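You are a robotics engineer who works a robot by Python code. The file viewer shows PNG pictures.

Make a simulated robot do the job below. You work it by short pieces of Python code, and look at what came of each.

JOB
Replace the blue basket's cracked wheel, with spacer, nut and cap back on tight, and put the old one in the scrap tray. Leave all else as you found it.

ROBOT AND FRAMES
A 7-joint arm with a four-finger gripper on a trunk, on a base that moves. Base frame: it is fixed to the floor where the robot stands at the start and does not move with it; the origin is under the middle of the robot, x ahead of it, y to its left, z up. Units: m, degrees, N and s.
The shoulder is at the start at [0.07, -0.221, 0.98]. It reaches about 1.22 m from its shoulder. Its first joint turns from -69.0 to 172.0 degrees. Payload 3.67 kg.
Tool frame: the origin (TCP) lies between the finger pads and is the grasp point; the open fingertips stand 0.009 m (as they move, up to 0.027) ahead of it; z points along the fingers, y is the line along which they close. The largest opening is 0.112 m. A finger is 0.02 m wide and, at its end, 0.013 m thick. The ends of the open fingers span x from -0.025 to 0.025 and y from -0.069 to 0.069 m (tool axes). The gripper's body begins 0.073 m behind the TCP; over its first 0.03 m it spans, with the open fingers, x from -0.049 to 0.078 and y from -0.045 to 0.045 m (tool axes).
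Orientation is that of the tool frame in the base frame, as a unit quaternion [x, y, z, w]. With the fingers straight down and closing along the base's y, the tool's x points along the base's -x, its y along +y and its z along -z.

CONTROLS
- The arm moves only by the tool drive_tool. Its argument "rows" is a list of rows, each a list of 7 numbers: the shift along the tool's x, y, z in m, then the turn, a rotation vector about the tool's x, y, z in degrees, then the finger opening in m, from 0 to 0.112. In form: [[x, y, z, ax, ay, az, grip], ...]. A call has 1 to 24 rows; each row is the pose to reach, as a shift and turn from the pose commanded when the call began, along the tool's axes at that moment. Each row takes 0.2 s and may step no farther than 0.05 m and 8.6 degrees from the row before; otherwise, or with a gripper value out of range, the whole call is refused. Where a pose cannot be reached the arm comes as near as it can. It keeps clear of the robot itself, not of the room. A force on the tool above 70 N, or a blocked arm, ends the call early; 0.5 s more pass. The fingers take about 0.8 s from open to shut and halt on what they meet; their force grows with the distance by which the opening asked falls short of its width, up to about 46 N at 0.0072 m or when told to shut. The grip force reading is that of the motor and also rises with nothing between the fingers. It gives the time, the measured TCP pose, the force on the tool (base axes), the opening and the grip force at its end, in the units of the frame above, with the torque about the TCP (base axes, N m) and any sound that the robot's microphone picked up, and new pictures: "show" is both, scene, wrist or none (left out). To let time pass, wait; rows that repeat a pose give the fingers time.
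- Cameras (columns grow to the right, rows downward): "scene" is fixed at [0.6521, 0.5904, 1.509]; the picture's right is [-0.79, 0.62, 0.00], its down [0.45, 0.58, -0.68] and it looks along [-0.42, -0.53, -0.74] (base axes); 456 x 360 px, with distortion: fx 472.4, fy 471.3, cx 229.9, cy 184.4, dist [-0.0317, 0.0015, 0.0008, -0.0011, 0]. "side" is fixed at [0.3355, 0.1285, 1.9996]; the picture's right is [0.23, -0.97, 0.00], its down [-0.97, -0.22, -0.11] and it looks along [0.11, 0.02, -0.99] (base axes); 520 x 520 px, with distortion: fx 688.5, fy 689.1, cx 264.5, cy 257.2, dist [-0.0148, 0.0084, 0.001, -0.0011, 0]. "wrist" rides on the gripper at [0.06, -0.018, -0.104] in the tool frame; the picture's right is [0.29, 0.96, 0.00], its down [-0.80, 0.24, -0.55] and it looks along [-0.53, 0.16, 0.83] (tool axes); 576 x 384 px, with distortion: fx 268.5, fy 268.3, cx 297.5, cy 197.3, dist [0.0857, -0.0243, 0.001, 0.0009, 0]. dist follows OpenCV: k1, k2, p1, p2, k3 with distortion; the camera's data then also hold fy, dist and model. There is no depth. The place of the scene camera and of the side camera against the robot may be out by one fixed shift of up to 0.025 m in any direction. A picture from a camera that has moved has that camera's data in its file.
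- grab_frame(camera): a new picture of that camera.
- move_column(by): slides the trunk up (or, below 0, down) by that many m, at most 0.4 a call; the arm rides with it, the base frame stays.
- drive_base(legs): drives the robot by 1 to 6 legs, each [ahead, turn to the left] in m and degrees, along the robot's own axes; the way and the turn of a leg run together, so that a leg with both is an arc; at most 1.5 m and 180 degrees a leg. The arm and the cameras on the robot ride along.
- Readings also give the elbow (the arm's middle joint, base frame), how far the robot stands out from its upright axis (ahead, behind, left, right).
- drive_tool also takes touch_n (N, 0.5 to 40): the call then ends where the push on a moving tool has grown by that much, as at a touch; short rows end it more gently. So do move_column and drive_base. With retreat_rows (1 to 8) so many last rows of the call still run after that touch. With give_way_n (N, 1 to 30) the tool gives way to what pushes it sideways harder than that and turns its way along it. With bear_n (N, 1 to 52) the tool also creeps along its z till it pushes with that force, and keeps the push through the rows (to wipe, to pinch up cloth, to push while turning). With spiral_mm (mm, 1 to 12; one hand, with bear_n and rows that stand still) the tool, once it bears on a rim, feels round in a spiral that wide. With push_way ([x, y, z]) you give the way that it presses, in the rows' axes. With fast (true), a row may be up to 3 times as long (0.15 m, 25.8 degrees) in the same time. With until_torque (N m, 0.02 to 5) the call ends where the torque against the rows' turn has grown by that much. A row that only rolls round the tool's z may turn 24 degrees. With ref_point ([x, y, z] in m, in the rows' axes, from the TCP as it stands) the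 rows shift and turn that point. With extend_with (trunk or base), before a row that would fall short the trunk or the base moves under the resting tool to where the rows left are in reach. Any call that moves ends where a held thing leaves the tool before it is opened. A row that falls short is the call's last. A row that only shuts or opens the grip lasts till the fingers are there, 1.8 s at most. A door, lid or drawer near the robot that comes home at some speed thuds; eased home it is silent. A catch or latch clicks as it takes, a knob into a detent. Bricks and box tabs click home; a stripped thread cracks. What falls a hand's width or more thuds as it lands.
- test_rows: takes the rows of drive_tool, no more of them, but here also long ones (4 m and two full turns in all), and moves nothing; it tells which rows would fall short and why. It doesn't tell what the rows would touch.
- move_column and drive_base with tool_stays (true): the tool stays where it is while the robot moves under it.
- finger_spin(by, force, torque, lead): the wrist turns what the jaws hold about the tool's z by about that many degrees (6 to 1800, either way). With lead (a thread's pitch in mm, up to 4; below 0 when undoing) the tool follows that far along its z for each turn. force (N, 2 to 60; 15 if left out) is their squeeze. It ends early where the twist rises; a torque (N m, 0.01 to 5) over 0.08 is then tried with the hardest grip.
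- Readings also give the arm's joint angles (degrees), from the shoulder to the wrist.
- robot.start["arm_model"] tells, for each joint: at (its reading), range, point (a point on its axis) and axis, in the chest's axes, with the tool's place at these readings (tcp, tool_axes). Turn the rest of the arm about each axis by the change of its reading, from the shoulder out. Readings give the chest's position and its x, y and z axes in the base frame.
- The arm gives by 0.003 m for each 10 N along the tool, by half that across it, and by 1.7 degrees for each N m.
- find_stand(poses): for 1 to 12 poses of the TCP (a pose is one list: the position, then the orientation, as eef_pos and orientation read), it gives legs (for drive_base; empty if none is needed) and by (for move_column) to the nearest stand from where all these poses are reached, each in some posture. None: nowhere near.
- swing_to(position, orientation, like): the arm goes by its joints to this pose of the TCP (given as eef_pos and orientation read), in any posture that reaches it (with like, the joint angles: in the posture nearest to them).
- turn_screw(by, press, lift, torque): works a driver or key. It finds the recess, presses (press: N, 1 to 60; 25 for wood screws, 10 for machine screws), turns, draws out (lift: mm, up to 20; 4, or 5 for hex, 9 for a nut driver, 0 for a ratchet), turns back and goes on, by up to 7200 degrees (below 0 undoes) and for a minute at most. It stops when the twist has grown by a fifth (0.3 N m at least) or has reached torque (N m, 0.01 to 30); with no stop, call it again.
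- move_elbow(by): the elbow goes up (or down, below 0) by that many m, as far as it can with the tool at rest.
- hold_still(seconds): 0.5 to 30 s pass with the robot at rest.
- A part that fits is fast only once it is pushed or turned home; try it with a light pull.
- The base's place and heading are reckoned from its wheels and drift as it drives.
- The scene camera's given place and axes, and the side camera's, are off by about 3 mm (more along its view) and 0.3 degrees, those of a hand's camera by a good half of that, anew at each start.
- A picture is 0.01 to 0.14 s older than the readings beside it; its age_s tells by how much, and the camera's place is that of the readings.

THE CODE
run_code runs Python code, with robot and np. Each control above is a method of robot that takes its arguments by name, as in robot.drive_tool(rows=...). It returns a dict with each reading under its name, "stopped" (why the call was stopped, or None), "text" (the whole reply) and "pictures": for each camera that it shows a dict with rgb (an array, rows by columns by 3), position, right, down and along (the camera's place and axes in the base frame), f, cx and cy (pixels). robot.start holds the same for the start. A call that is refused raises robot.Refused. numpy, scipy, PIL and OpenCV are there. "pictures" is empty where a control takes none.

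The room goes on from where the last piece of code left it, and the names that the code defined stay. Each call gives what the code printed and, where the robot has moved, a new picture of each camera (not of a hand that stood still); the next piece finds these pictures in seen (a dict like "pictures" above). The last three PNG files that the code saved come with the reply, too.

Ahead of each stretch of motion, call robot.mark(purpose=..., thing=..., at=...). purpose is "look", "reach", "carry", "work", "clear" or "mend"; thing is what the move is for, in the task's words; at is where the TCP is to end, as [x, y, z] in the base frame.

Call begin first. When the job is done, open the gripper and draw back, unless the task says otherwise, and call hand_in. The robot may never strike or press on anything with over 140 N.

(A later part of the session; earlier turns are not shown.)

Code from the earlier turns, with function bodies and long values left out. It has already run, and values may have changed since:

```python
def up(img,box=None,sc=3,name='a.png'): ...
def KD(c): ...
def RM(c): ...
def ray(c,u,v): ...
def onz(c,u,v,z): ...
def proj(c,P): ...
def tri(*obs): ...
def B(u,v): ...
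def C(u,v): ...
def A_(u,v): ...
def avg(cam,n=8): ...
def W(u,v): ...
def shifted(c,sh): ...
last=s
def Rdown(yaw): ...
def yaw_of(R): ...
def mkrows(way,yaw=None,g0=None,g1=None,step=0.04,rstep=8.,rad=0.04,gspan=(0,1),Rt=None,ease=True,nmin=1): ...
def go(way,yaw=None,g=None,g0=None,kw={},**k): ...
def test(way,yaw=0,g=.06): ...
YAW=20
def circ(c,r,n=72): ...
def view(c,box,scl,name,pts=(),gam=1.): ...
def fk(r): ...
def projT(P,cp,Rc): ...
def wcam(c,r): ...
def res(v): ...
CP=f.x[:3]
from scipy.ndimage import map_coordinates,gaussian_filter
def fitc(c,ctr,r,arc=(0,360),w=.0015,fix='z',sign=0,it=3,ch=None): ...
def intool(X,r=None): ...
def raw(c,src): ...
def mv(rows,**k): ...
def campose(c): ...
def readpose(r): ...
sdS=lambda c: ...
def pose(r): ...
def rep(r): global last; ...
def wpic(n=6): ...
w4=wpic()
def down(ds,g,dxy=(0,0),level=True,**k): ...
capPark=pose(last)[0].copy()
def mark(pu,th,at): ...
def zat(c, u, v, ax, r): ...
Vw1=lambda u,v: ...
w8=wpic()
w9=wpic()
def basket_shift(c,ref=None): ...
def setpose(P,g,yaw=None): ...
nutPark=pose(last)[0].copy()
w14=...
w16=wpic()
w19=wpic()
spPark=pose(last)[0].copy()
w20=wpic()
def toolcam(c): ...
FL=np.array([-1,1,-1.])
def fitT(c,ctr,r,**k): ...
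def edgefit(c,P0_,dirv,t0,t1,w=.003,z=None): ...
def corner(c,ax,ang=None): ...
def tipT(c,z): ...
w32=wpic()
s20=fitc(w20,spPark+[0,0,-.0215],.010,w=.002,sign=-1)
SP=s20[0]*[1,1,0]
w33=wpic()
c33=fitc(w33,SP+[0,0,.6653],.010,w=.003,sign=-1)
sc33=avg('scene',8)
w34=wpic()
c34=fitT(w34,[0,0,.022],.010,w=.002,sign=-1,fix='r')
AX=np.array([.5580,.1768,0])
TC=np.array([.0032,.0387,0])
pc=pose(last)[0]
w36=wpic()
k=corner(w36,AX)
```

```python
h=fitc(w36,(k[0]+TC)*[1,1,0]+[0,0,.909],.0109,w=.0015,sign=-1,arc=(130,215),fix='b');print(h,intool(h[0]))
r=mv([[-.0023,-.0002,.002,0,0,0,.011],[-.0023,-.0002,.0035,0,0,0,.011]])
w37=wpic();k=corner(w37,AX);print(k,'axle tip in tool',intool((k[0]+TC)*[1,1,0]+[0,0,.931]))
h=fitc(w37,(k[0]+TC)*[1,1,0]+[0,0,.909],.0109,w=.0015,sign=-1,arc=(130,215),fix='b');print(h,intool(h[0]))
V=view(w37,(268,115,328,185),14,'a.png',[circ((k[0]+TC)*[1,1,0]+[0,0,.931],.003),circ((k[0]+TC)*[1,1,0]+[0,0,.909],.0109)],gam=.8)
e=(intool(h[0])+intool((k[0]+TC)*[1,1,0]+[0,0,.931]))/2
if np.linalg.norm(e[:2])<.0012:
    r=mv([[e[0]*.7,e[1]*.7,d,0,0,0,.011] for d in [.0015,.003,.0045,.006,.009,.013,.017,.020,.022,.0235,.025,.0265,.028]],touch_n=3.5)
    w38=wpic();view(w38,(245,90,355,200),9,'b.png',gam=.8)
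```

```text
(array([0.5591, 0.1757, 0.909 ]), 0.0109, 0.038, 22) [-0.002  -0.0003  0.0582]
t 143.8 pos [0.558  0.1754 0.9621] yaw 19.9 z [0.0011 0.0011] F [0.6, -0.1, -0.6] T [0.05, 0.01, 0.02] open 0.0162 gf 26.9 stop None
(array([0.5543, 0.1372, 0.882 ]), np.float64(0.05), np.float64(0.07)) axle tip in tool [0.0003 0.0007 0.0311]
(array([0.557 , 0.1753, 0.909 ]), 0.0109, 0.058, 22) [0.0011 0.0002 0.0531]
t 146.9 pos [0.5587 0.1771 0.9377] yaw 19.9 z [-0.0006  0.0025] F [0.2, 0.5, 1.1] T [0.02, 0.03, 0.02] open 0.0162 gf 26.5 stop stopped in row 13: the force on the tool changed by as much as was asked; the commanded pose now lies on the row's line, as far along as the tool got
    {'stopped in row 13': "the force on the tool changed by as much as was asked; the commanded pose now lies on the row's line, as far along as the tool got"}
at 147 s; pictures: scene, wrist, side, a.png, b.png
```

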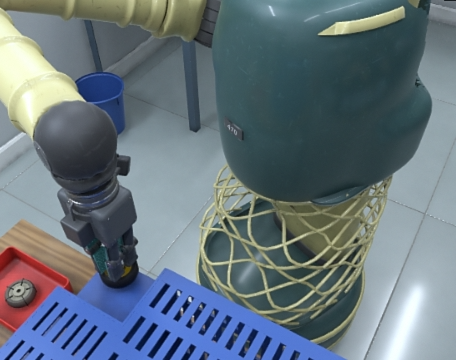

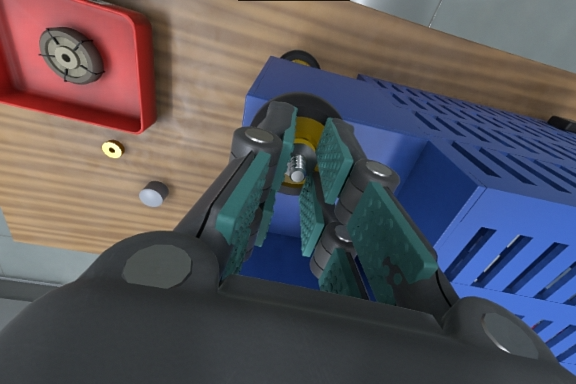

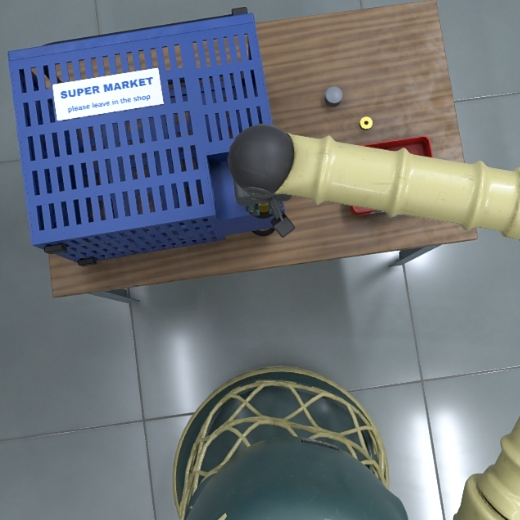

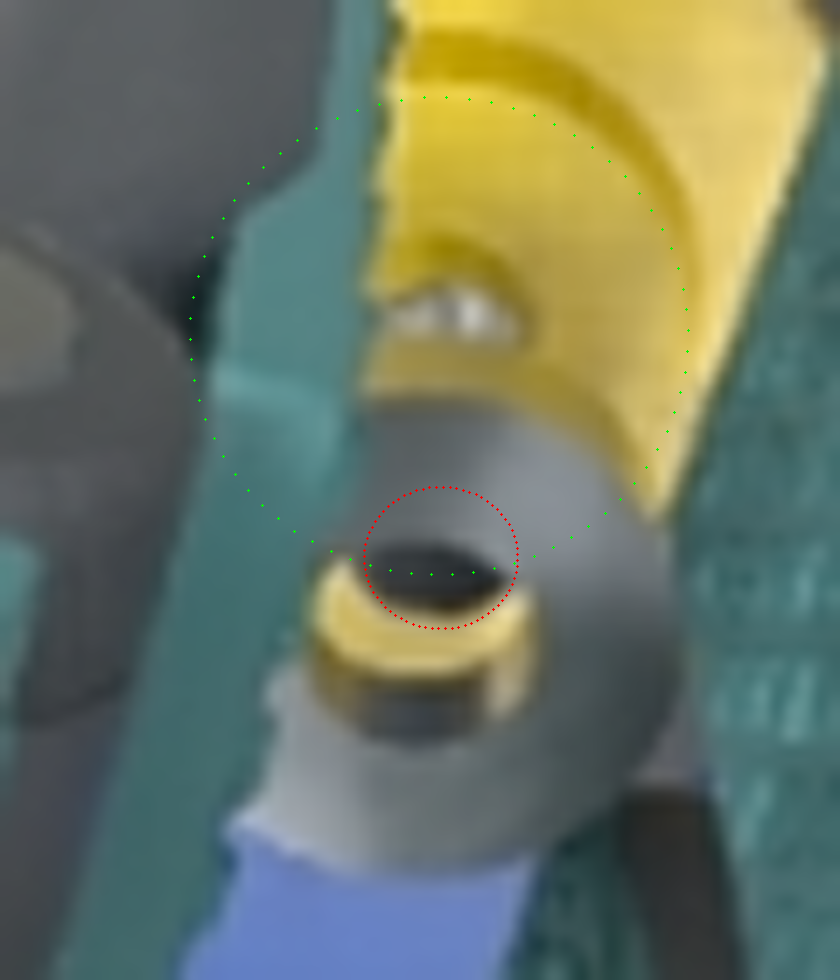

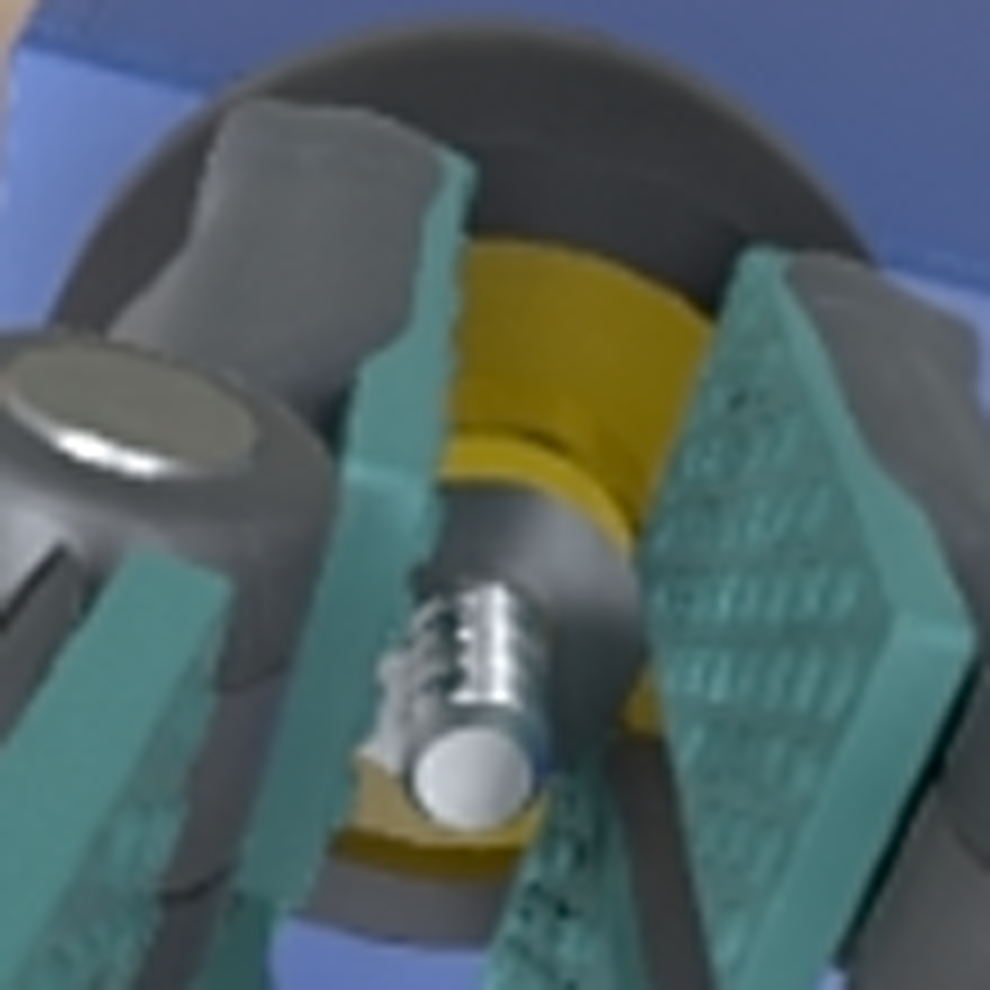

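```python
pc=pose(last)[0]
mark('clear','spacer',pc)
mv([[0,0,0,0,0,0,.030]]);w39=wpic()
view(w39,(245,90,355,200),9,'b.png',gam=.8)
for c in (w16,w39):
    a=fitT(c,[0,0,.022],.010,w=.002,fix='r');b=fitT(c,[a[0][0],a[0][1],a[0][2]-.0165],.003,w=.0015,sign=-1);print(a,b)
n14=fitc(w14,nutPark*[1,1,0]+[0,0,.6685],.0042,w=.0015,sign=1);print(n14)
NP=n14[0]*[1,1,0]
mark('reach','nut',NP+[0,0,.688])
r=go([[pc[0],pc[1],1.02],[.66,.06,1.0],NP+[0,0,.83],NP+[0,0,.701]],YAW,g=.037,g0=.03,gspan=(.25,.4),rad=.05,step=.045)
w40=wpic()
c40=fitc(w40,NP+[0,0,.6685],.0123,w=.004);c40=fitc(w40,c40[0],.0042,w=.0015,sign=1);print(c40,intool(c40[0]))
view(w40,(245,90,355,200),7,'a.png',[circ(c40[0],.0123)],gam=.6)
```

```text
t 147.5 pos [0.5588 0.177  0.9375] yaw 19.9 z [-0.0011  0.0027] F [0.7, 0.8, 0.8] T [0.0, 0.0, 0.0] open 0.0301 gf 0.1 stop None
    {'mean force': [0.08, -0.21, 0.35]}
(array([ 0.0008, -0.0004,  0.0201]), 0.01, 0.063, 86) (array([ 0.0006, -0.0001,  0.0036]), 0.00303, 0.034, 90)
(array([ 0.0005, -0.0001,  0.0227]), 0.01, 0.053, 82) (array([ 0.0005, -0.0001,  0.0062]), 0.003, 0.035, 90)
(array([0.8015, 0.023 , 0.6685]), 0.00425, 0.03, 90)
t 151.0 pos [0.802  0.0203 0.7017] yaw 20.0 z [-0.0002 -0.0009] F [-0.3, 0.5, -0.5] T [-0.04, -0.01, -0.01] open 0.036 gf 0.0 stop None
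(array([0.801 , 0.0216, 0.6685]), 0.00419, 0.056, 90) [0.0005 0.0016 0.0332]
at 151 s; pictures: scene, wrist, side, b.png, a.png
```

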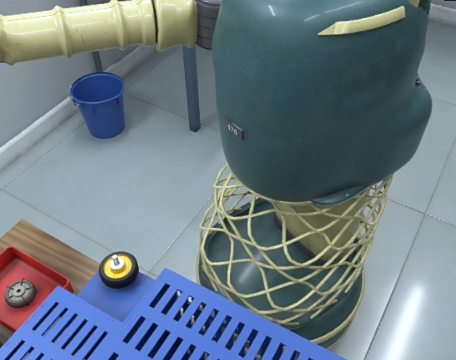

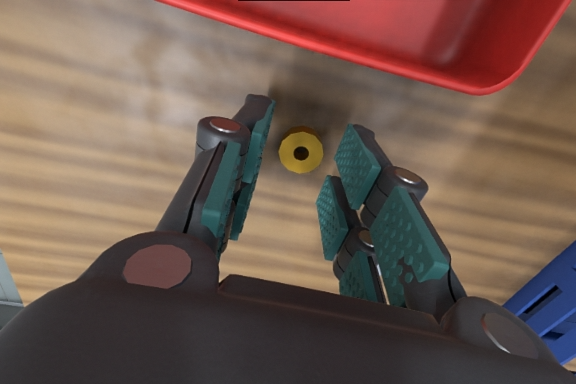

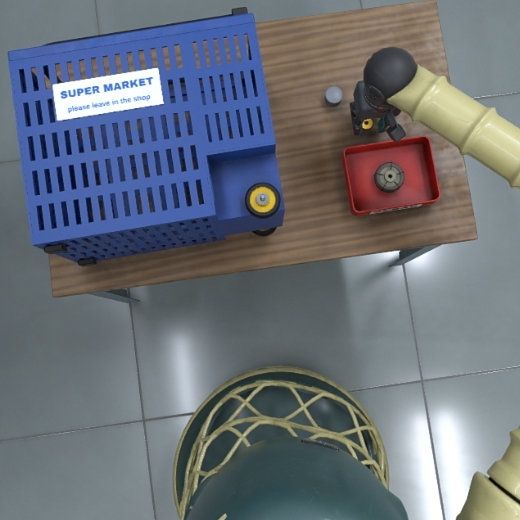

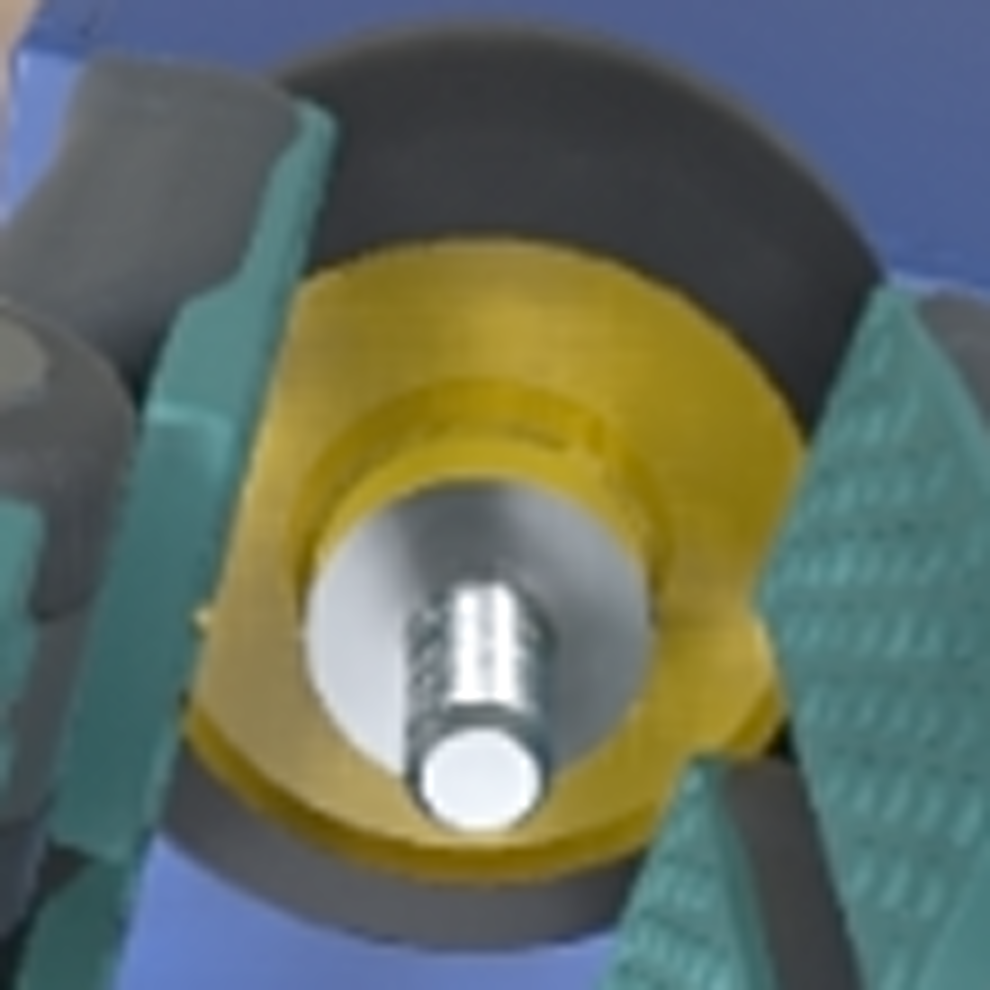

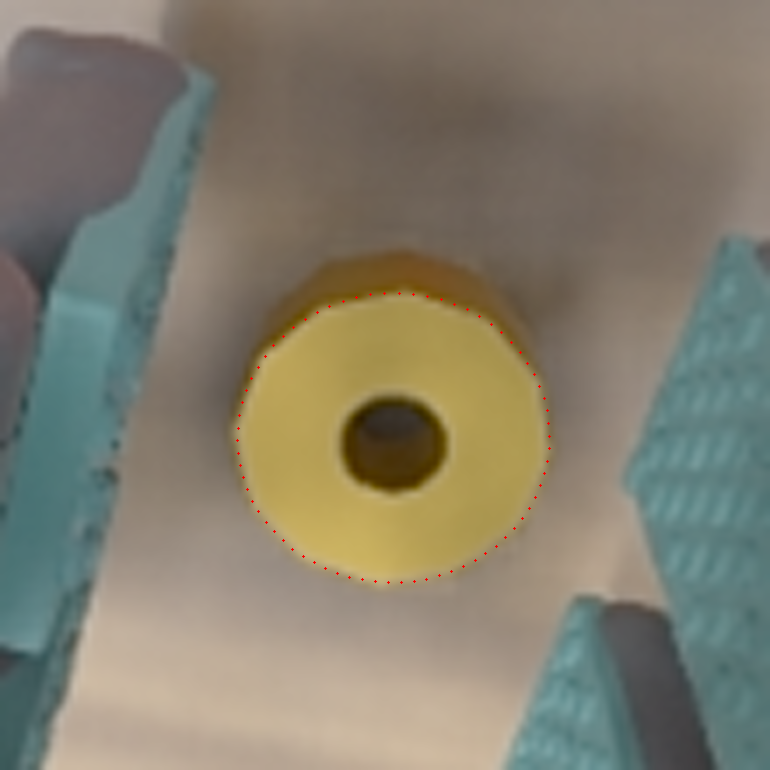

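```python
r=mv([[.0003,.001,.005,0,0,0,.036],[.0004,.0016,.009,0,0,0,.036],[.0004,.0016,.012,0,0,0,.036],[.0004,.0016,.0138,0,0,0,.036]],touch_n=3)
w41=wpic();c41=fitT(w41,[0,0,.019],.0042,w=.0015,sign=1);print(c41,fitT(w41,c41[0],.0123,w=.001))
assert abs(c41[0][0])<.002 and abs(c41[0][1])<.002
r=mv([[0,0,0,0,0,0,.014]])
w42=wpic();c42=fitT(w42,[0,0,.019],.0042,w=.0015,sign=1);print(c42)
view(w42,(245,90,355,200),7,'b.png',gam=.6)
assert .02<r['opening']<.025
pc=pose(last)[0];AX=np.array([.5588,.1768,0])
mark('carry','nut',AX+[0,0,.949])
r=go([[pc[0],pc[1],.83],[.66,.06,1.0],AX+[0,0,1.025],AX+[0,0,.966]],YAW,g=.014,rad=.05,step=.04)
def axle_in_tool(c,name=None):
    k=corner(c,AX);T=(k[0]+TC)*[1,1,0];e1=intool(T+[0,0,.931])
    h=fitc(c,T+[0,0,.9145],.010,w=.0015,sign=-1,ch=[-.5,-.5,1],arc=(130,215),fix='b');e2=intool(h[0]+[0,0,.0165])
    print('by corner',e1,k[1:],'by spacer',e2,h[2:])
    if name: view(c,(268,115,328,185),14,name,[circ(h[0]+[0,0,.0165],.003),circ(h[0],.010)],gam=.8)
    return e1,e2
w43=wpic();e1,e2=axle_in_tool(w43,'a.png');print(fitT(w43,[0,0,.019],.0042,w=.001,sign=1))
```

```text
t 152.3 pos [0.8015 0.021  0.6873] yaw 20.0 z [ 0.0019 -0.0029] F [0.5, -0.2, 0.1] T [-0.01, 0.0, -0.02] open 0.036 gf 0.1 stop None
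(array([-0.0007, -0.0001,  0.019 ]), 0.00424, 0.036, 90) (array([-0.0007, -0.0001,  0.019 ]), 0.01226, 0.09, 90)
t 152.8 pos [0.8003 0.0218 0.6879] yaw 20.0 z [ 0.002  -0.0045] F [-1.2, 0.7, 0.2] T [-0.02, -0.01, 0.01] open 0.0224 gf 33.8 stop None
    {'mean force': [-0.17, 0.23, 0.52]}
(array([ 0.0009, -0.0002,  0.019 ]), 0.00421, 0.032, 90)
t 156.6 pos [0.5585 0.1781 0.9656] yaw 20.0 z [-0.0006 -0.0018] F [-0.1, -0.4, -1.0] T [-0.01, -0.02, 0.01] open 0.0224 gf 44.5 stop None
by corner [ 0.0002 -0.0007  0.0346] (np.float64(0.06), np.float64(0.07)) by spacer [ 0.0004 -0.0006  0.0346] (0.149, 22)
(array([ 0.0005, -0.0005,  0.019 ]), 0.00383, 0.101, 78)
at 157 s; pictures: scene, wrist, side, b.png, a.png
```

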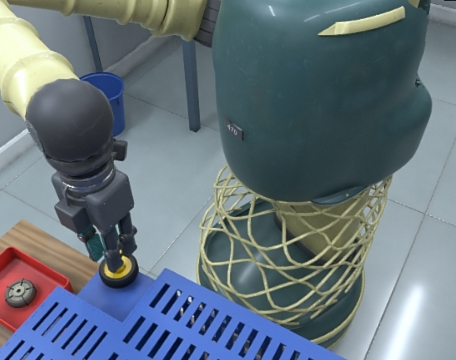

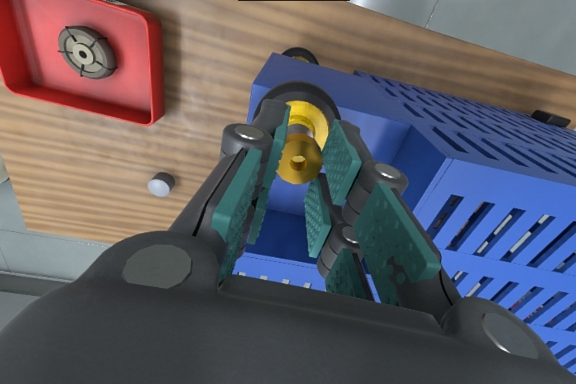

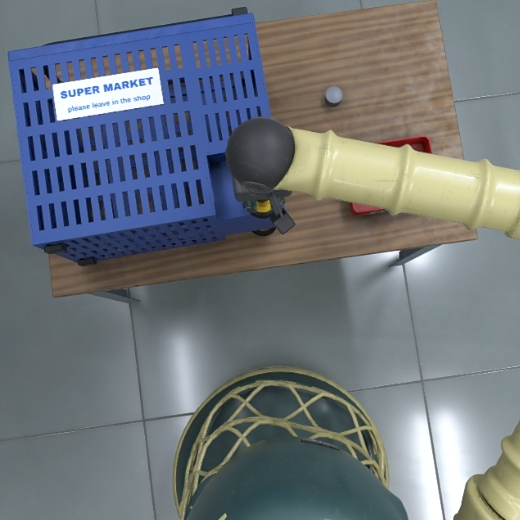

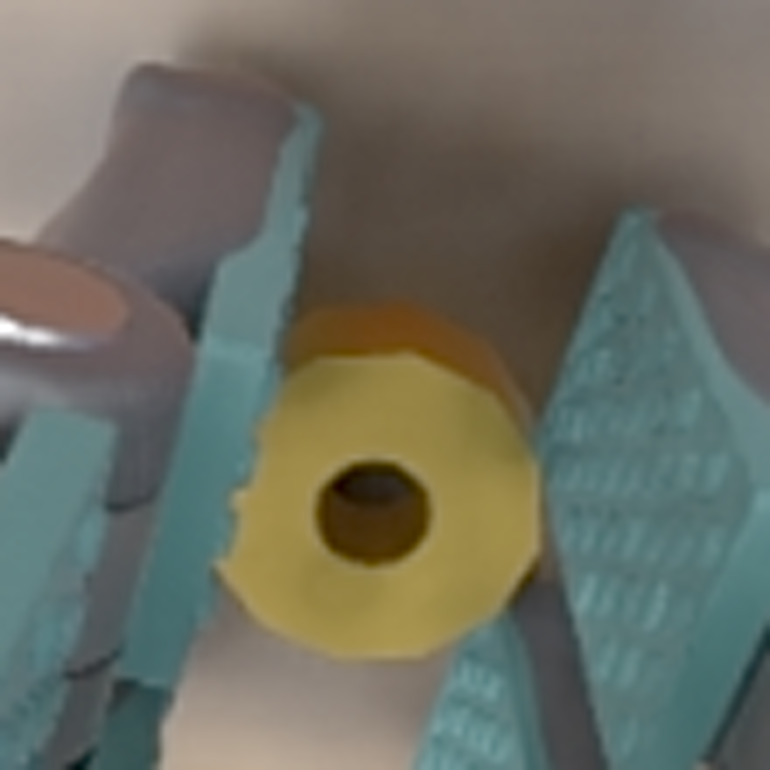

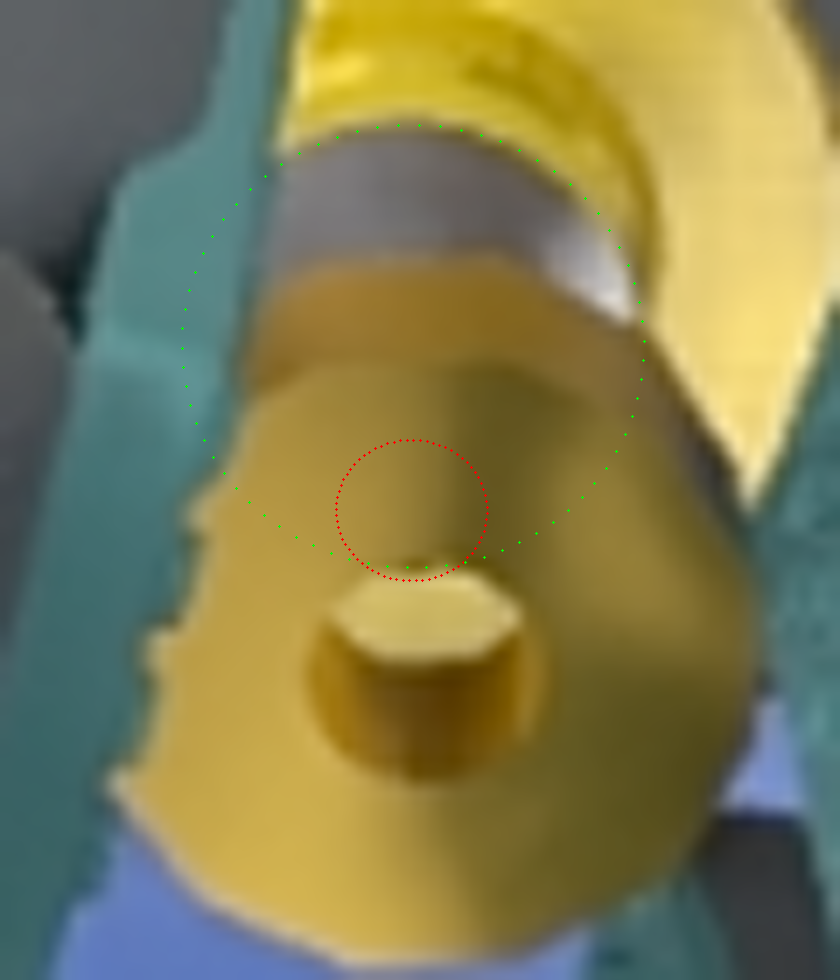

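```python
r=mv([[.0002,-.0005,d,0,0,0,.014] for d in [.002,.004,.006,.008,.011,.013,.015,.0165,.018,.0195,.021,.0225]],touch_n=3.5)
w44=wpic();view(w44,(245,90,355,200),9,'a.png',gam=.8)
zt=pose(last)[0][2]-.931
print(fitT(w44,[0,0,zt],.003,w=.001,sign=-1),fitT(w44,[0,0,.02],.0042,w=.001,sign=1))
```

```text
t 159.1 pos [0.5591 0.1767 0.9491] yaw 20.0 z [ 0.0008 -0.0032] F [-0.5, 0.3, 0.8] T [-0.07, 0.0, -0.01] open 0.0224 gf 44.9 stop stopped in row 10: the force on the tool changed by as much as was asked; the commanded pose now lies on the row's line, as far along as the tool got
    {'stopped in row 10': "the force on the tool changed by as much as was asked; the commanded pose now lies on the row's line, as far along as the tool got"}
(array([ 0.0008, -0.0001,  0.0181]), 0.00301, 0.031, 90) (array([0.0005, 0.    , 0.02  ]), 0.00441, 0.092, 85)
at 159 s; pictures: scene, wrist, side, a.png
```

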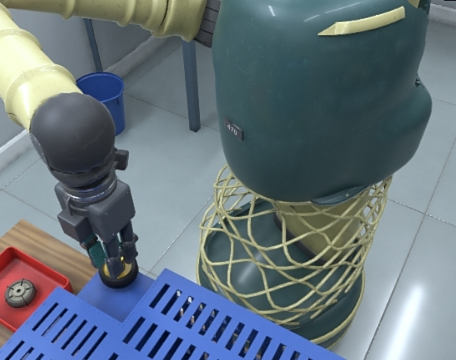

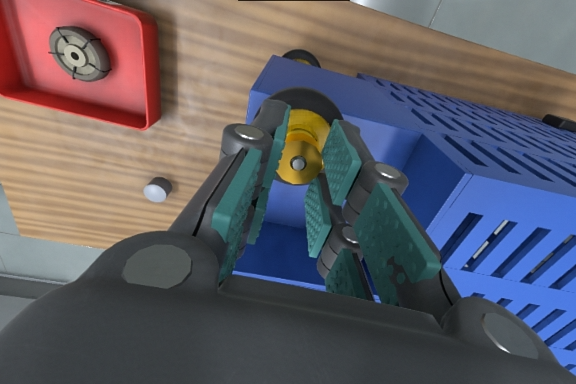

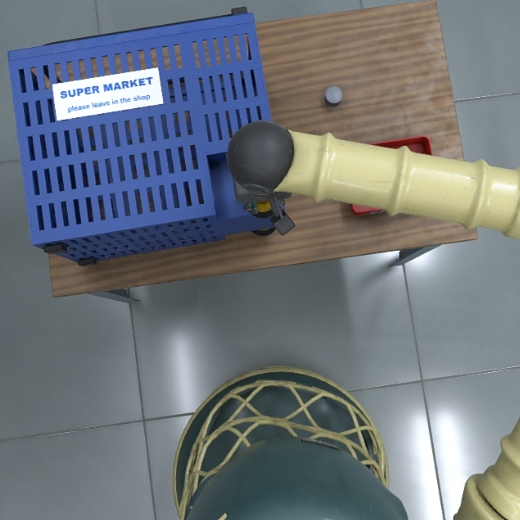

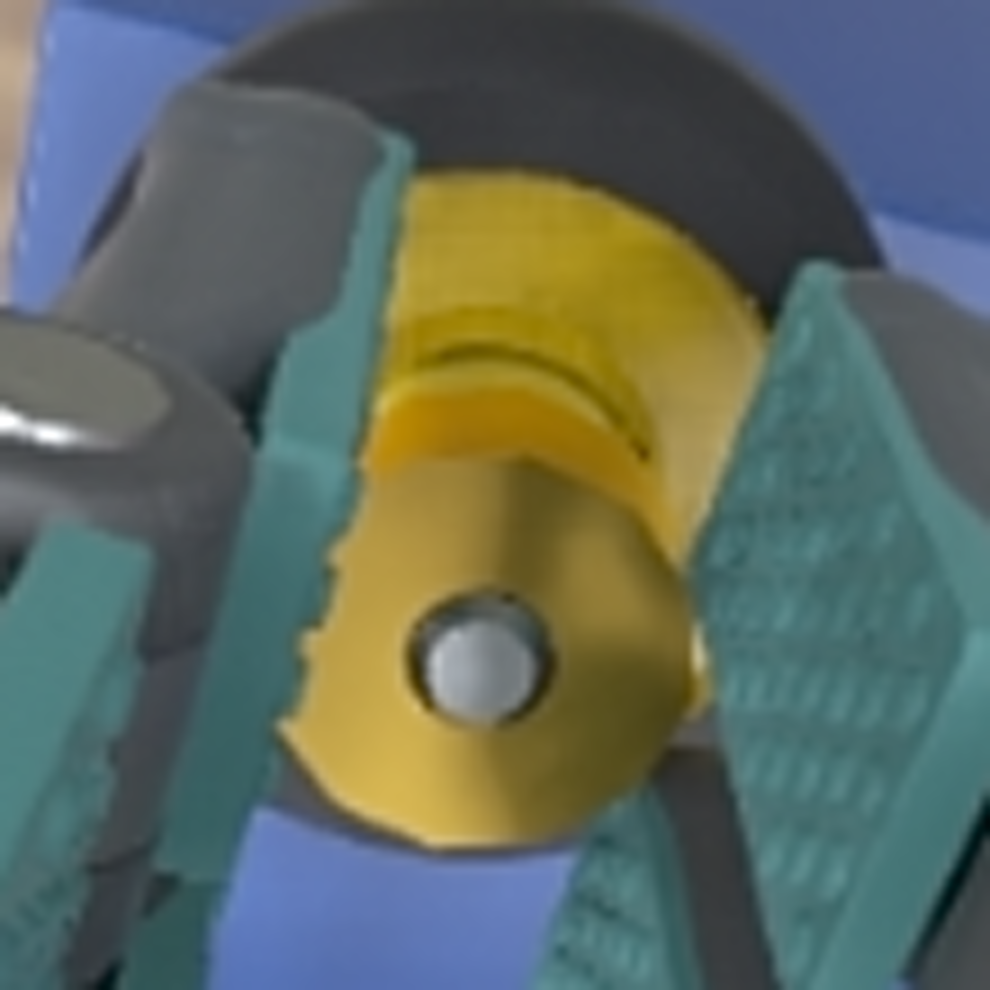

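```python
mark('work','nut',AX+[0,0,.944])
r=rep(robot.finger_spin(by=720,force=15,lead=1.25))
w45=wpic();d=basket_shift(avg('side',4))
def nutdepth(c):
    z=campose(c)[0][2]-.931
    t=fitT(c,[0,0,z],.003,w=.002,sign=-1);out=[]
    n=fitT(c,[t[0][0],t[0][1],z+.005],.0123,w=.0012)
    # slide the nut's centre along its ray till it is on the axle
    dvec=n[0]-CP;s_=((t[0]-CP)[:2]@dvec[:2])/(dvec[:2]@dvec[:2]);X=CP+s_*dvec
    print('tip',t,'nut top below tip mm %.2f'%((X[2]-z)*1000),n[1:])
    return t[0]
for c in (w8,w9,w45): nutdepth(c)
V=view(w45,(245,90,355,200),9,'a.png',gam=.8)
```

```text
t 184.8 pos [0.558  0.1795 0.9466] yaw -160.7 z [-0.0079 -0.0018] F [0.0, -0.1, 0.3] T [0.02, 0.03, -0.03] open 0.0344 gf 0.1 stop None
    {'mean force': [0.57, -1.03, -0.1], 'fingers rolled': 720.0, 'strokes': 5}
cc 0.996 rot 1.41 shift axle,centre,corners mm [array([ 9.9, -3.7]), array([ 4.9, -2.3]), array([-1.1, -0.5]), array([ 1.4, -7.5]), array([8.6, 3.3])]
tip (array([ 0.0008, -0.0005,  0.0096]), 0.003, 0.014, 90) nut top below tip mm 6.38 (0.0122, 0.089, 89)
tip (array([ 0.0006, -0.0002,  0.0105]), 0.00297, 0.047, 90) nut top below tip mm 3.92 (0.01234, 0.114, 90)
tip (array([0.0013, 0.001 , 0.0156]), 0.00298, 0.041, 90) nut top below tip mm 3.91 (0.0124, 0.106, 86)
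at 185 s; pictures: scene, wrist, side, a.png
```

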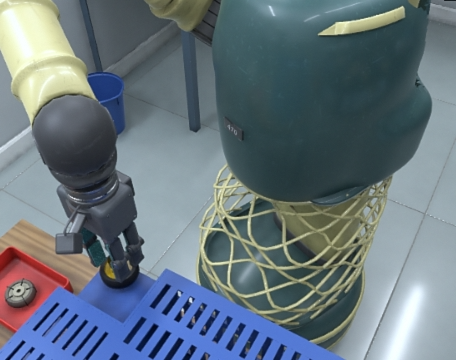

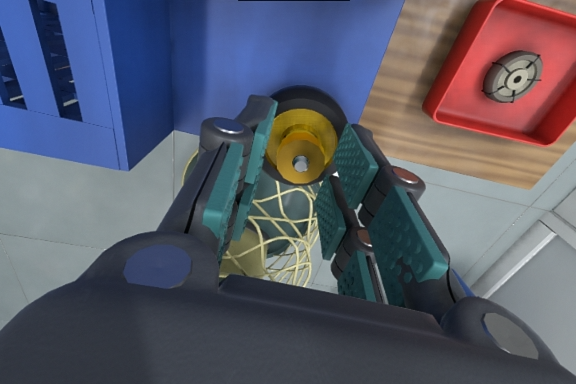

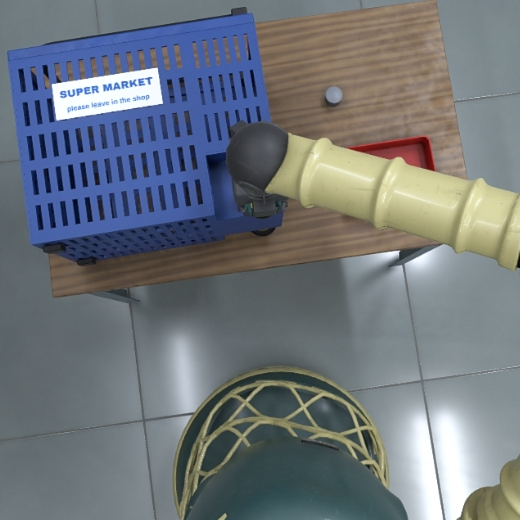

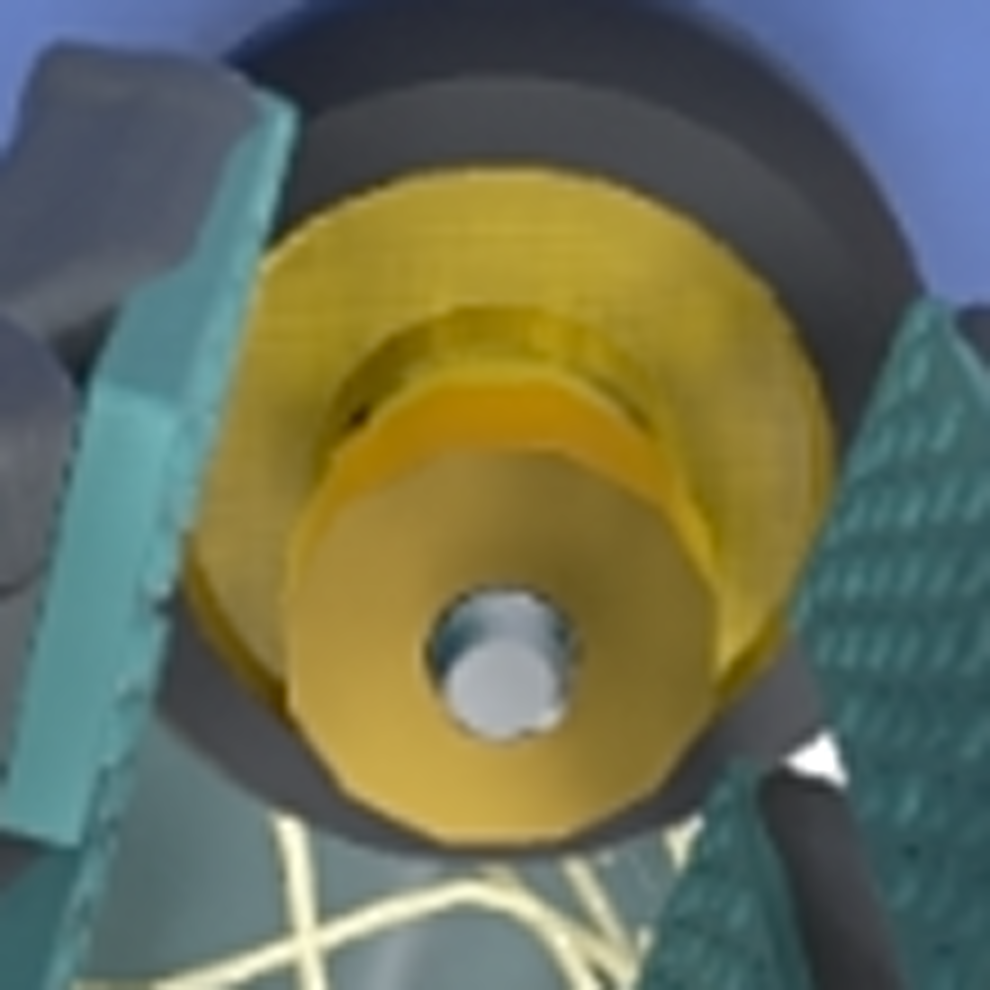

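```python
p,R=pose(last);rv=(R.inv()*Rdown(yaw_of(R))).as_rotvec(degrees=True)
r=mv([[.0006,.001,.0015,*rv*.6,.0344]])
r=rep(robot.finger_spin(by=1080,force=15,lead=1.25,torque=0.6));print(r['text'])
w46=wpic();d=basket_shift(avg('side',4));nutdepth(w46)
V=view(w46,(245,90,355,200),9,'a.png',gam=.8)
```

```text
t 185.3 pos [0.5593 0.1776 0.9443] yaw -160.8 z [-0.0094  0.0004] F [-0.3, 0.0, 0.0] T [0.0, -0.01, -0.03] open 0.0344 gf 0.1 stop None
t 223.1 pos [0.5575 0.181  0.9408] yaw -149.9 z [-0.0066 -0.0032] F [0.4, 0.3, 0.4] T [0.0, 0.01, 0.0] open 0.0338 gf 0.1 stop the twist at the wrist rose to the torque asked for
    {'mean force': [-0.26, 0.63, 0.22], 'fingers rolled': 741.0, 'strokes': 7}
time_s: 223.1
eef_pos: [0.5569, 0.1815, 0.9418]
orientation: [0.966, 0.258, -0.005, 0.001]
ft_force: [0.4, 0.3, 0.4]
mean force: [-0.26, 0.63, 0.22]
ft_torque: [0.0, 0.01, 0.0]
opening: 0.0338
grasp_force: 0.1
joint angles: [127.8, 10.0, 72.4, 106.2, 124.9, 72.7, 54.7]
elbow: [0.4851, -0.2745, 1.2879]
trunk travel left (down, up): [-0.428, 0.412]
robot x, y, heading: [-0.0012, -0.0035, -0.2]
stands out: [0.625, 0.28, 0.3, 0.355]
chest position: [0.0015, -0.001, 0.9792]
chest axes: [[1.0, -0.0001, -0.0002], [0.0001, 1.0, 0.0002], [0.0002, -0.0002, 1.0]]
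fingers rolled: 741.0
strokes: 7
stopped: the twist at the wrist rose to the torque asked for
cc 0.997 rot 0.82 shift axle,centre,corners mm [array([ 7.3, -1.5]), array([ 4.4, -0.6]), array([1. , 0.5]), array([ 2.3, -3.6]), array([6.6, 2.6])]
tip (array([-0.    , -0.0005,  0.0098]), 0.00298, 0.046, 90) nut top below tip mm 6.39 (0.01214, 0.096, 89)
at 223 s; pictures: scene, wrist, side, a.png
```

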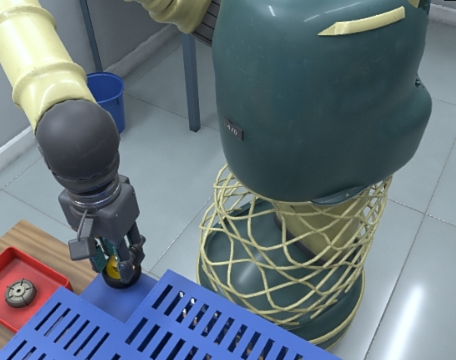

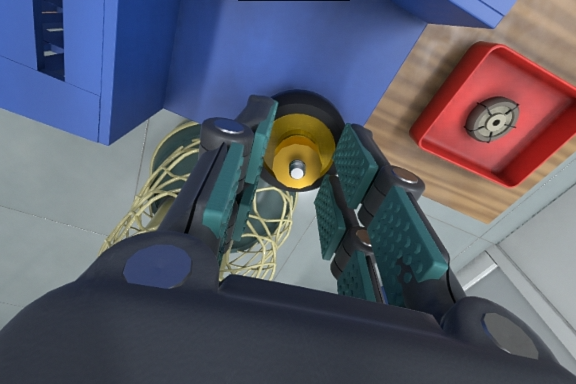

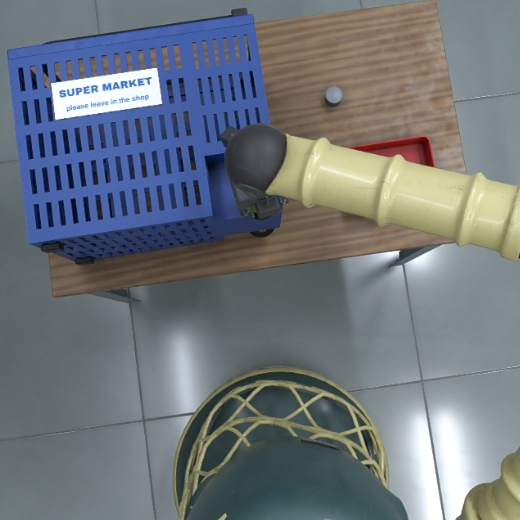

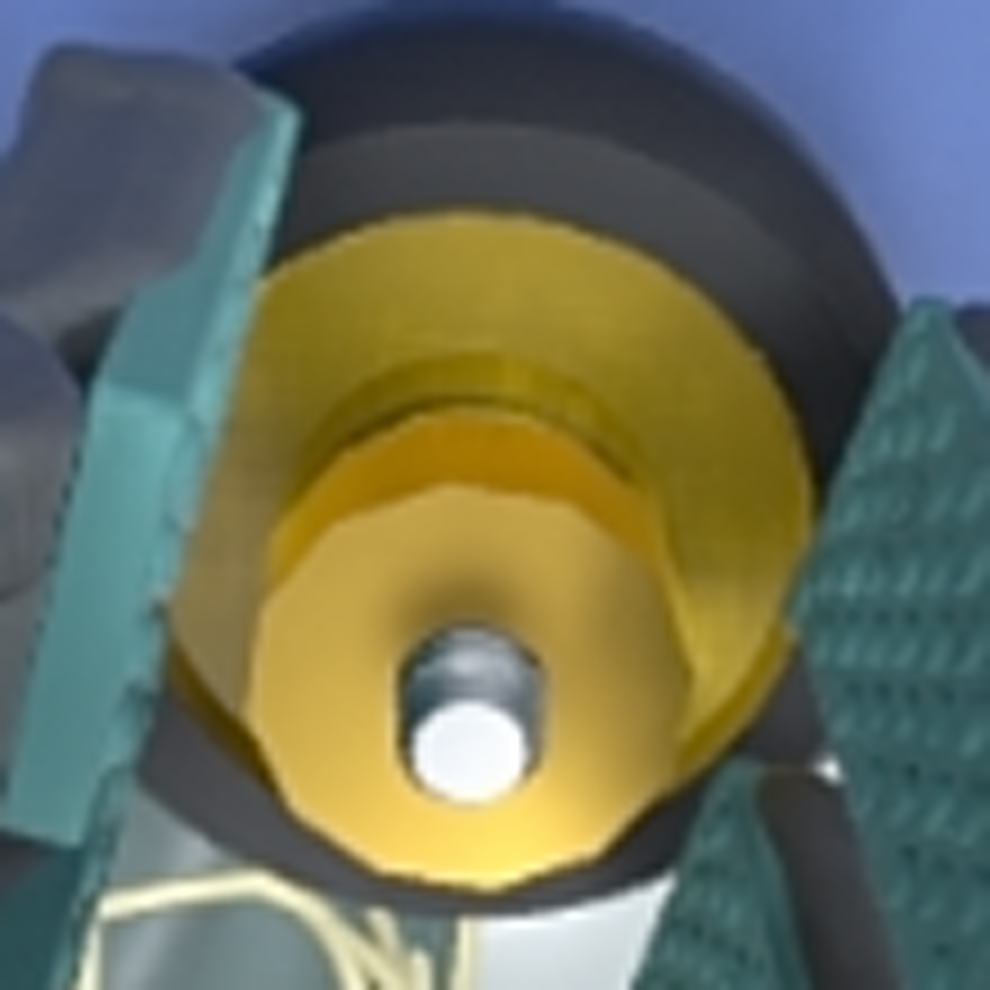

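```python
def nutangle(c):
    z=.931-.0064;P=campose(c)[0];ctr=fitc(c,[P[0],P[1],z],.0123,w=.0015)[0];img=c['rgb'];A=np.radians(np.arange(0,360,2));E=[]
    for a in A:
        rs=np.linspace(.0114,.013,41);uv=proj(c,np.c_[ctr[0]+rs*np.cos(a),ctr[1]+rs*np.sin(a),np.full(41,z)])
        I=np.array([map_coordinates(img[...,k],[uv[:,1],uv[:,0]],order=3,prefilter=False) for k in range(3)])
        E.append(rs[np.argmax(np.linalg.norm(np.gradient(I,axis=1),axis=0))])
    E=np.array(E);return np.degrees(np.angle(((E-E.mean())*np.exp(12j*A)).sum()))/12
print('nut corner angle before/after (mod 30, on the basket)',nutangle(w8),nutangle(w46)-.82)
print('ring',fitT(w46,[0,0,.033],.0206,w=.0015,sign=-1,arc=(110,250)),fitT(w45,[.001,.001,.0388],.0206,w=.0015,sign=-1,arc=(110,250)),fitT(w39,[0,0,.0294],.0206,w=.0015,sign=-1,arc=(130,230)))
AX=np.array([.5568,.1812,0]);Y2=-160
pc=pose(last)[0];CPk=capPark*[1,1,0]
way=[[pc[0],pc[1],1.025],[.66,.06,1.01],CPk+[0,-.01,.86],CPk+[0,0,.79],CPk+[0,0,.718]]
rows=mkrows(way,Y2,.034,.05,gspan=(.25,.5),rad=.05,step=.042);tr=robot.test_rows(rows=rows)['text'];print(len(rows),tr)
if 'every row' in tr:
    mark('reach','cap',CPk+[0,0,.689])
    r=mv(rows);print(r['elbow'],r['joint angles'])
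    w47=wpic();c47=fitc(w47,CPk+[0,0,.683],.017,w=.005);print(c47,intool(c47[0]))
    view(w47,(235,80,365,210),7,'a.png',[circ(c47[0],.017)],gam=.7)
```

```text
nut corner angle before/after (mod 30, on the basket) -8.585576228040999 -8.914241228487182
ring (array([ 0.0008, -0.0007,  0.033 ]), 0.02077, 0.045, 35) (array([0.002 , 0.0007, 0.0388]), 0.02097, 0.059, 33) (array([ 0.0006, -0.0001,  0.0294]), 0.02077, 0.042, 25)
16 every row is in reach
t 226.8 pos [0.8384 0.098  0.7165] yaw -160.1 z [-0.0005  0.0008] F [-1.4, -0.3, -0.2] T [-0.02, -0.04, 0.0] open 0.05 gf 0.1 stop None
[0.5714, -0.2707, 1.1044] [106.0, 8.7, 59.6, 76.0, 113.8, 68.2, 38.6]
(array([0.8401, 0.0989, 0.683 ]), 0.01685, 0.096, 90) [ 0.0019 -0.0002  0.0335]
at 227 s; pictures: scene, wrist, side, a.png
```

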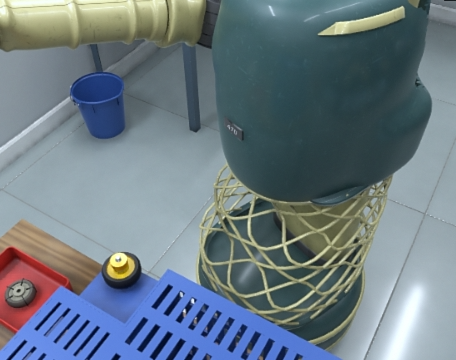

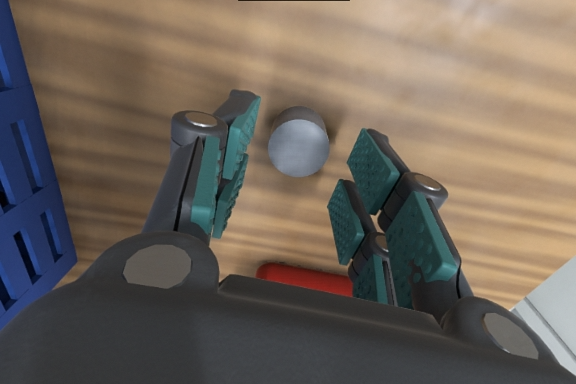

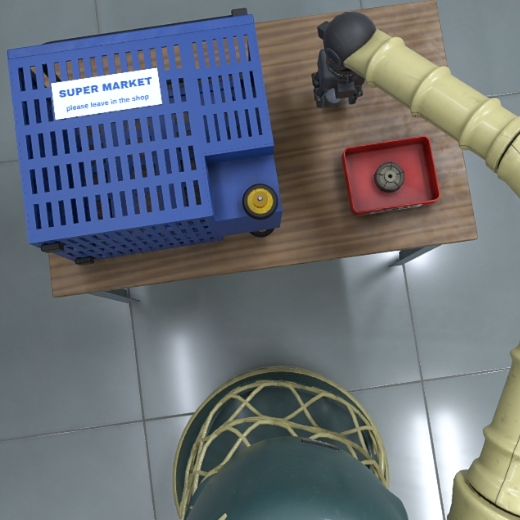

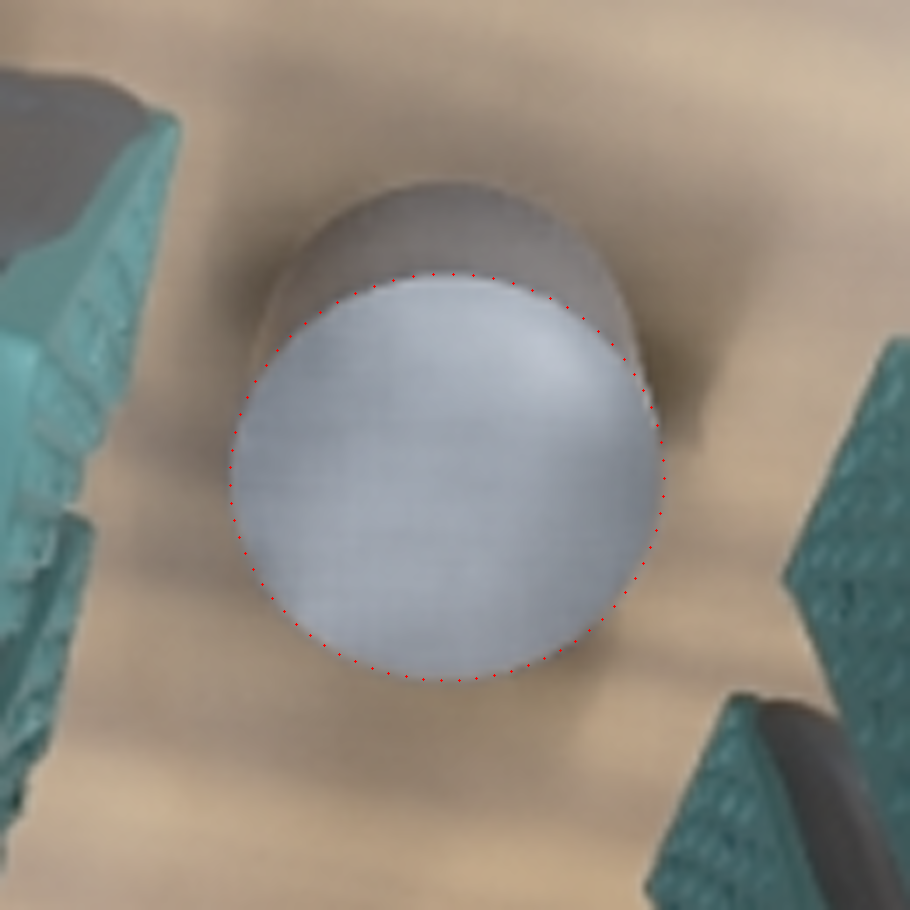

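```python
sd47=avg('side',8);sc47=avg('scene',8)
print('nut side',fitc(sdS(sd47),AX+[0,0,.904],.0203,w=.002,sign=-1),fitc(sdS(sd47),AX+[0,0,.929],.003,w=.002,sign=-1))
r=mv([[.0004,0,.006,0,0,0,.05],[.0008,0,.015,0,0,0,.047],[.0009,0,.023,0,0,0,.044],[.0009,0,.0265,0,0,0,.044],[.0009,0,.0265,0,0,0,.020]])
w48=wpic();capT=fitT(w48,[0,0,.008],.0171,w=.002,fix='r');print(capT,fitT(w4,[0,0,.008],.0171,w=.002,fix='r'))
view(w48,(200,80,420,290),4,'b.png')
assert .030<r['opening']<.035
pc=pose(last)[0]
mark('carry','cap',AX+[0,0,.94])
r=go([[pc[0],pc[1],.83],[.66,.07,1.0],AX+[0,0,1.03],AX+[0,0,.970]],Y2,g=.020,rad=.05,step=.04)
w49=wpic();z=pose(last)[0][2]-.908
ring=fitT(w49,[0,0,z],.0208,w=.003,sign=-1,arc=(115,195),fix='b');print('ring',ring,fitT(w49,capT[0],.0171,w=.001,fix='r'))
view(toolcam(w49),(235,70,365,210),7,'a.png',[circ(ring[0]*FL,.0208),circ(capT[0]*FL,.0171)],gam=.7)
```

```text
nut side (array([0.5556, 0.1803, 0.904 ]), 0.02048, 0.163, 90) (array([0.5555, 0.18  , 0.929 ]), 0.00249, 0.096, 90)
t 228.3 pos [0.8387 0.0975 0.6918] yaw -160.1 z [-0.0016  0.0008] F [0.0, -0.9, 0.7] T [0.01, -0.01, 0.03] open 0.0319 gf 45.1 stop None
(array([0.0003, 0.    , 0.0087]), 0.0171, 0.083, 84) (array([0.0016, 0.0001, 0.0065]), 0.0171, 0.064, 85)
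t 232.2 pos [0.5572 0.1804 0.9689] yaw -160.1 z [0.     0.0025] F [-0.1, 0.7, 0.9] T [0.01, 0.01, -0.02] open 0.0319 gf 44.9 stop None
ring (array([ 0.0006, -0.0011,  0.0609]), 0.0208, 0.216, 20) (array([0.0004, 0.    , 0.0087]), 0.0171, 0.066, 78)
at 232 s; pictures: scene, wrist, side, b.png, a.png
```

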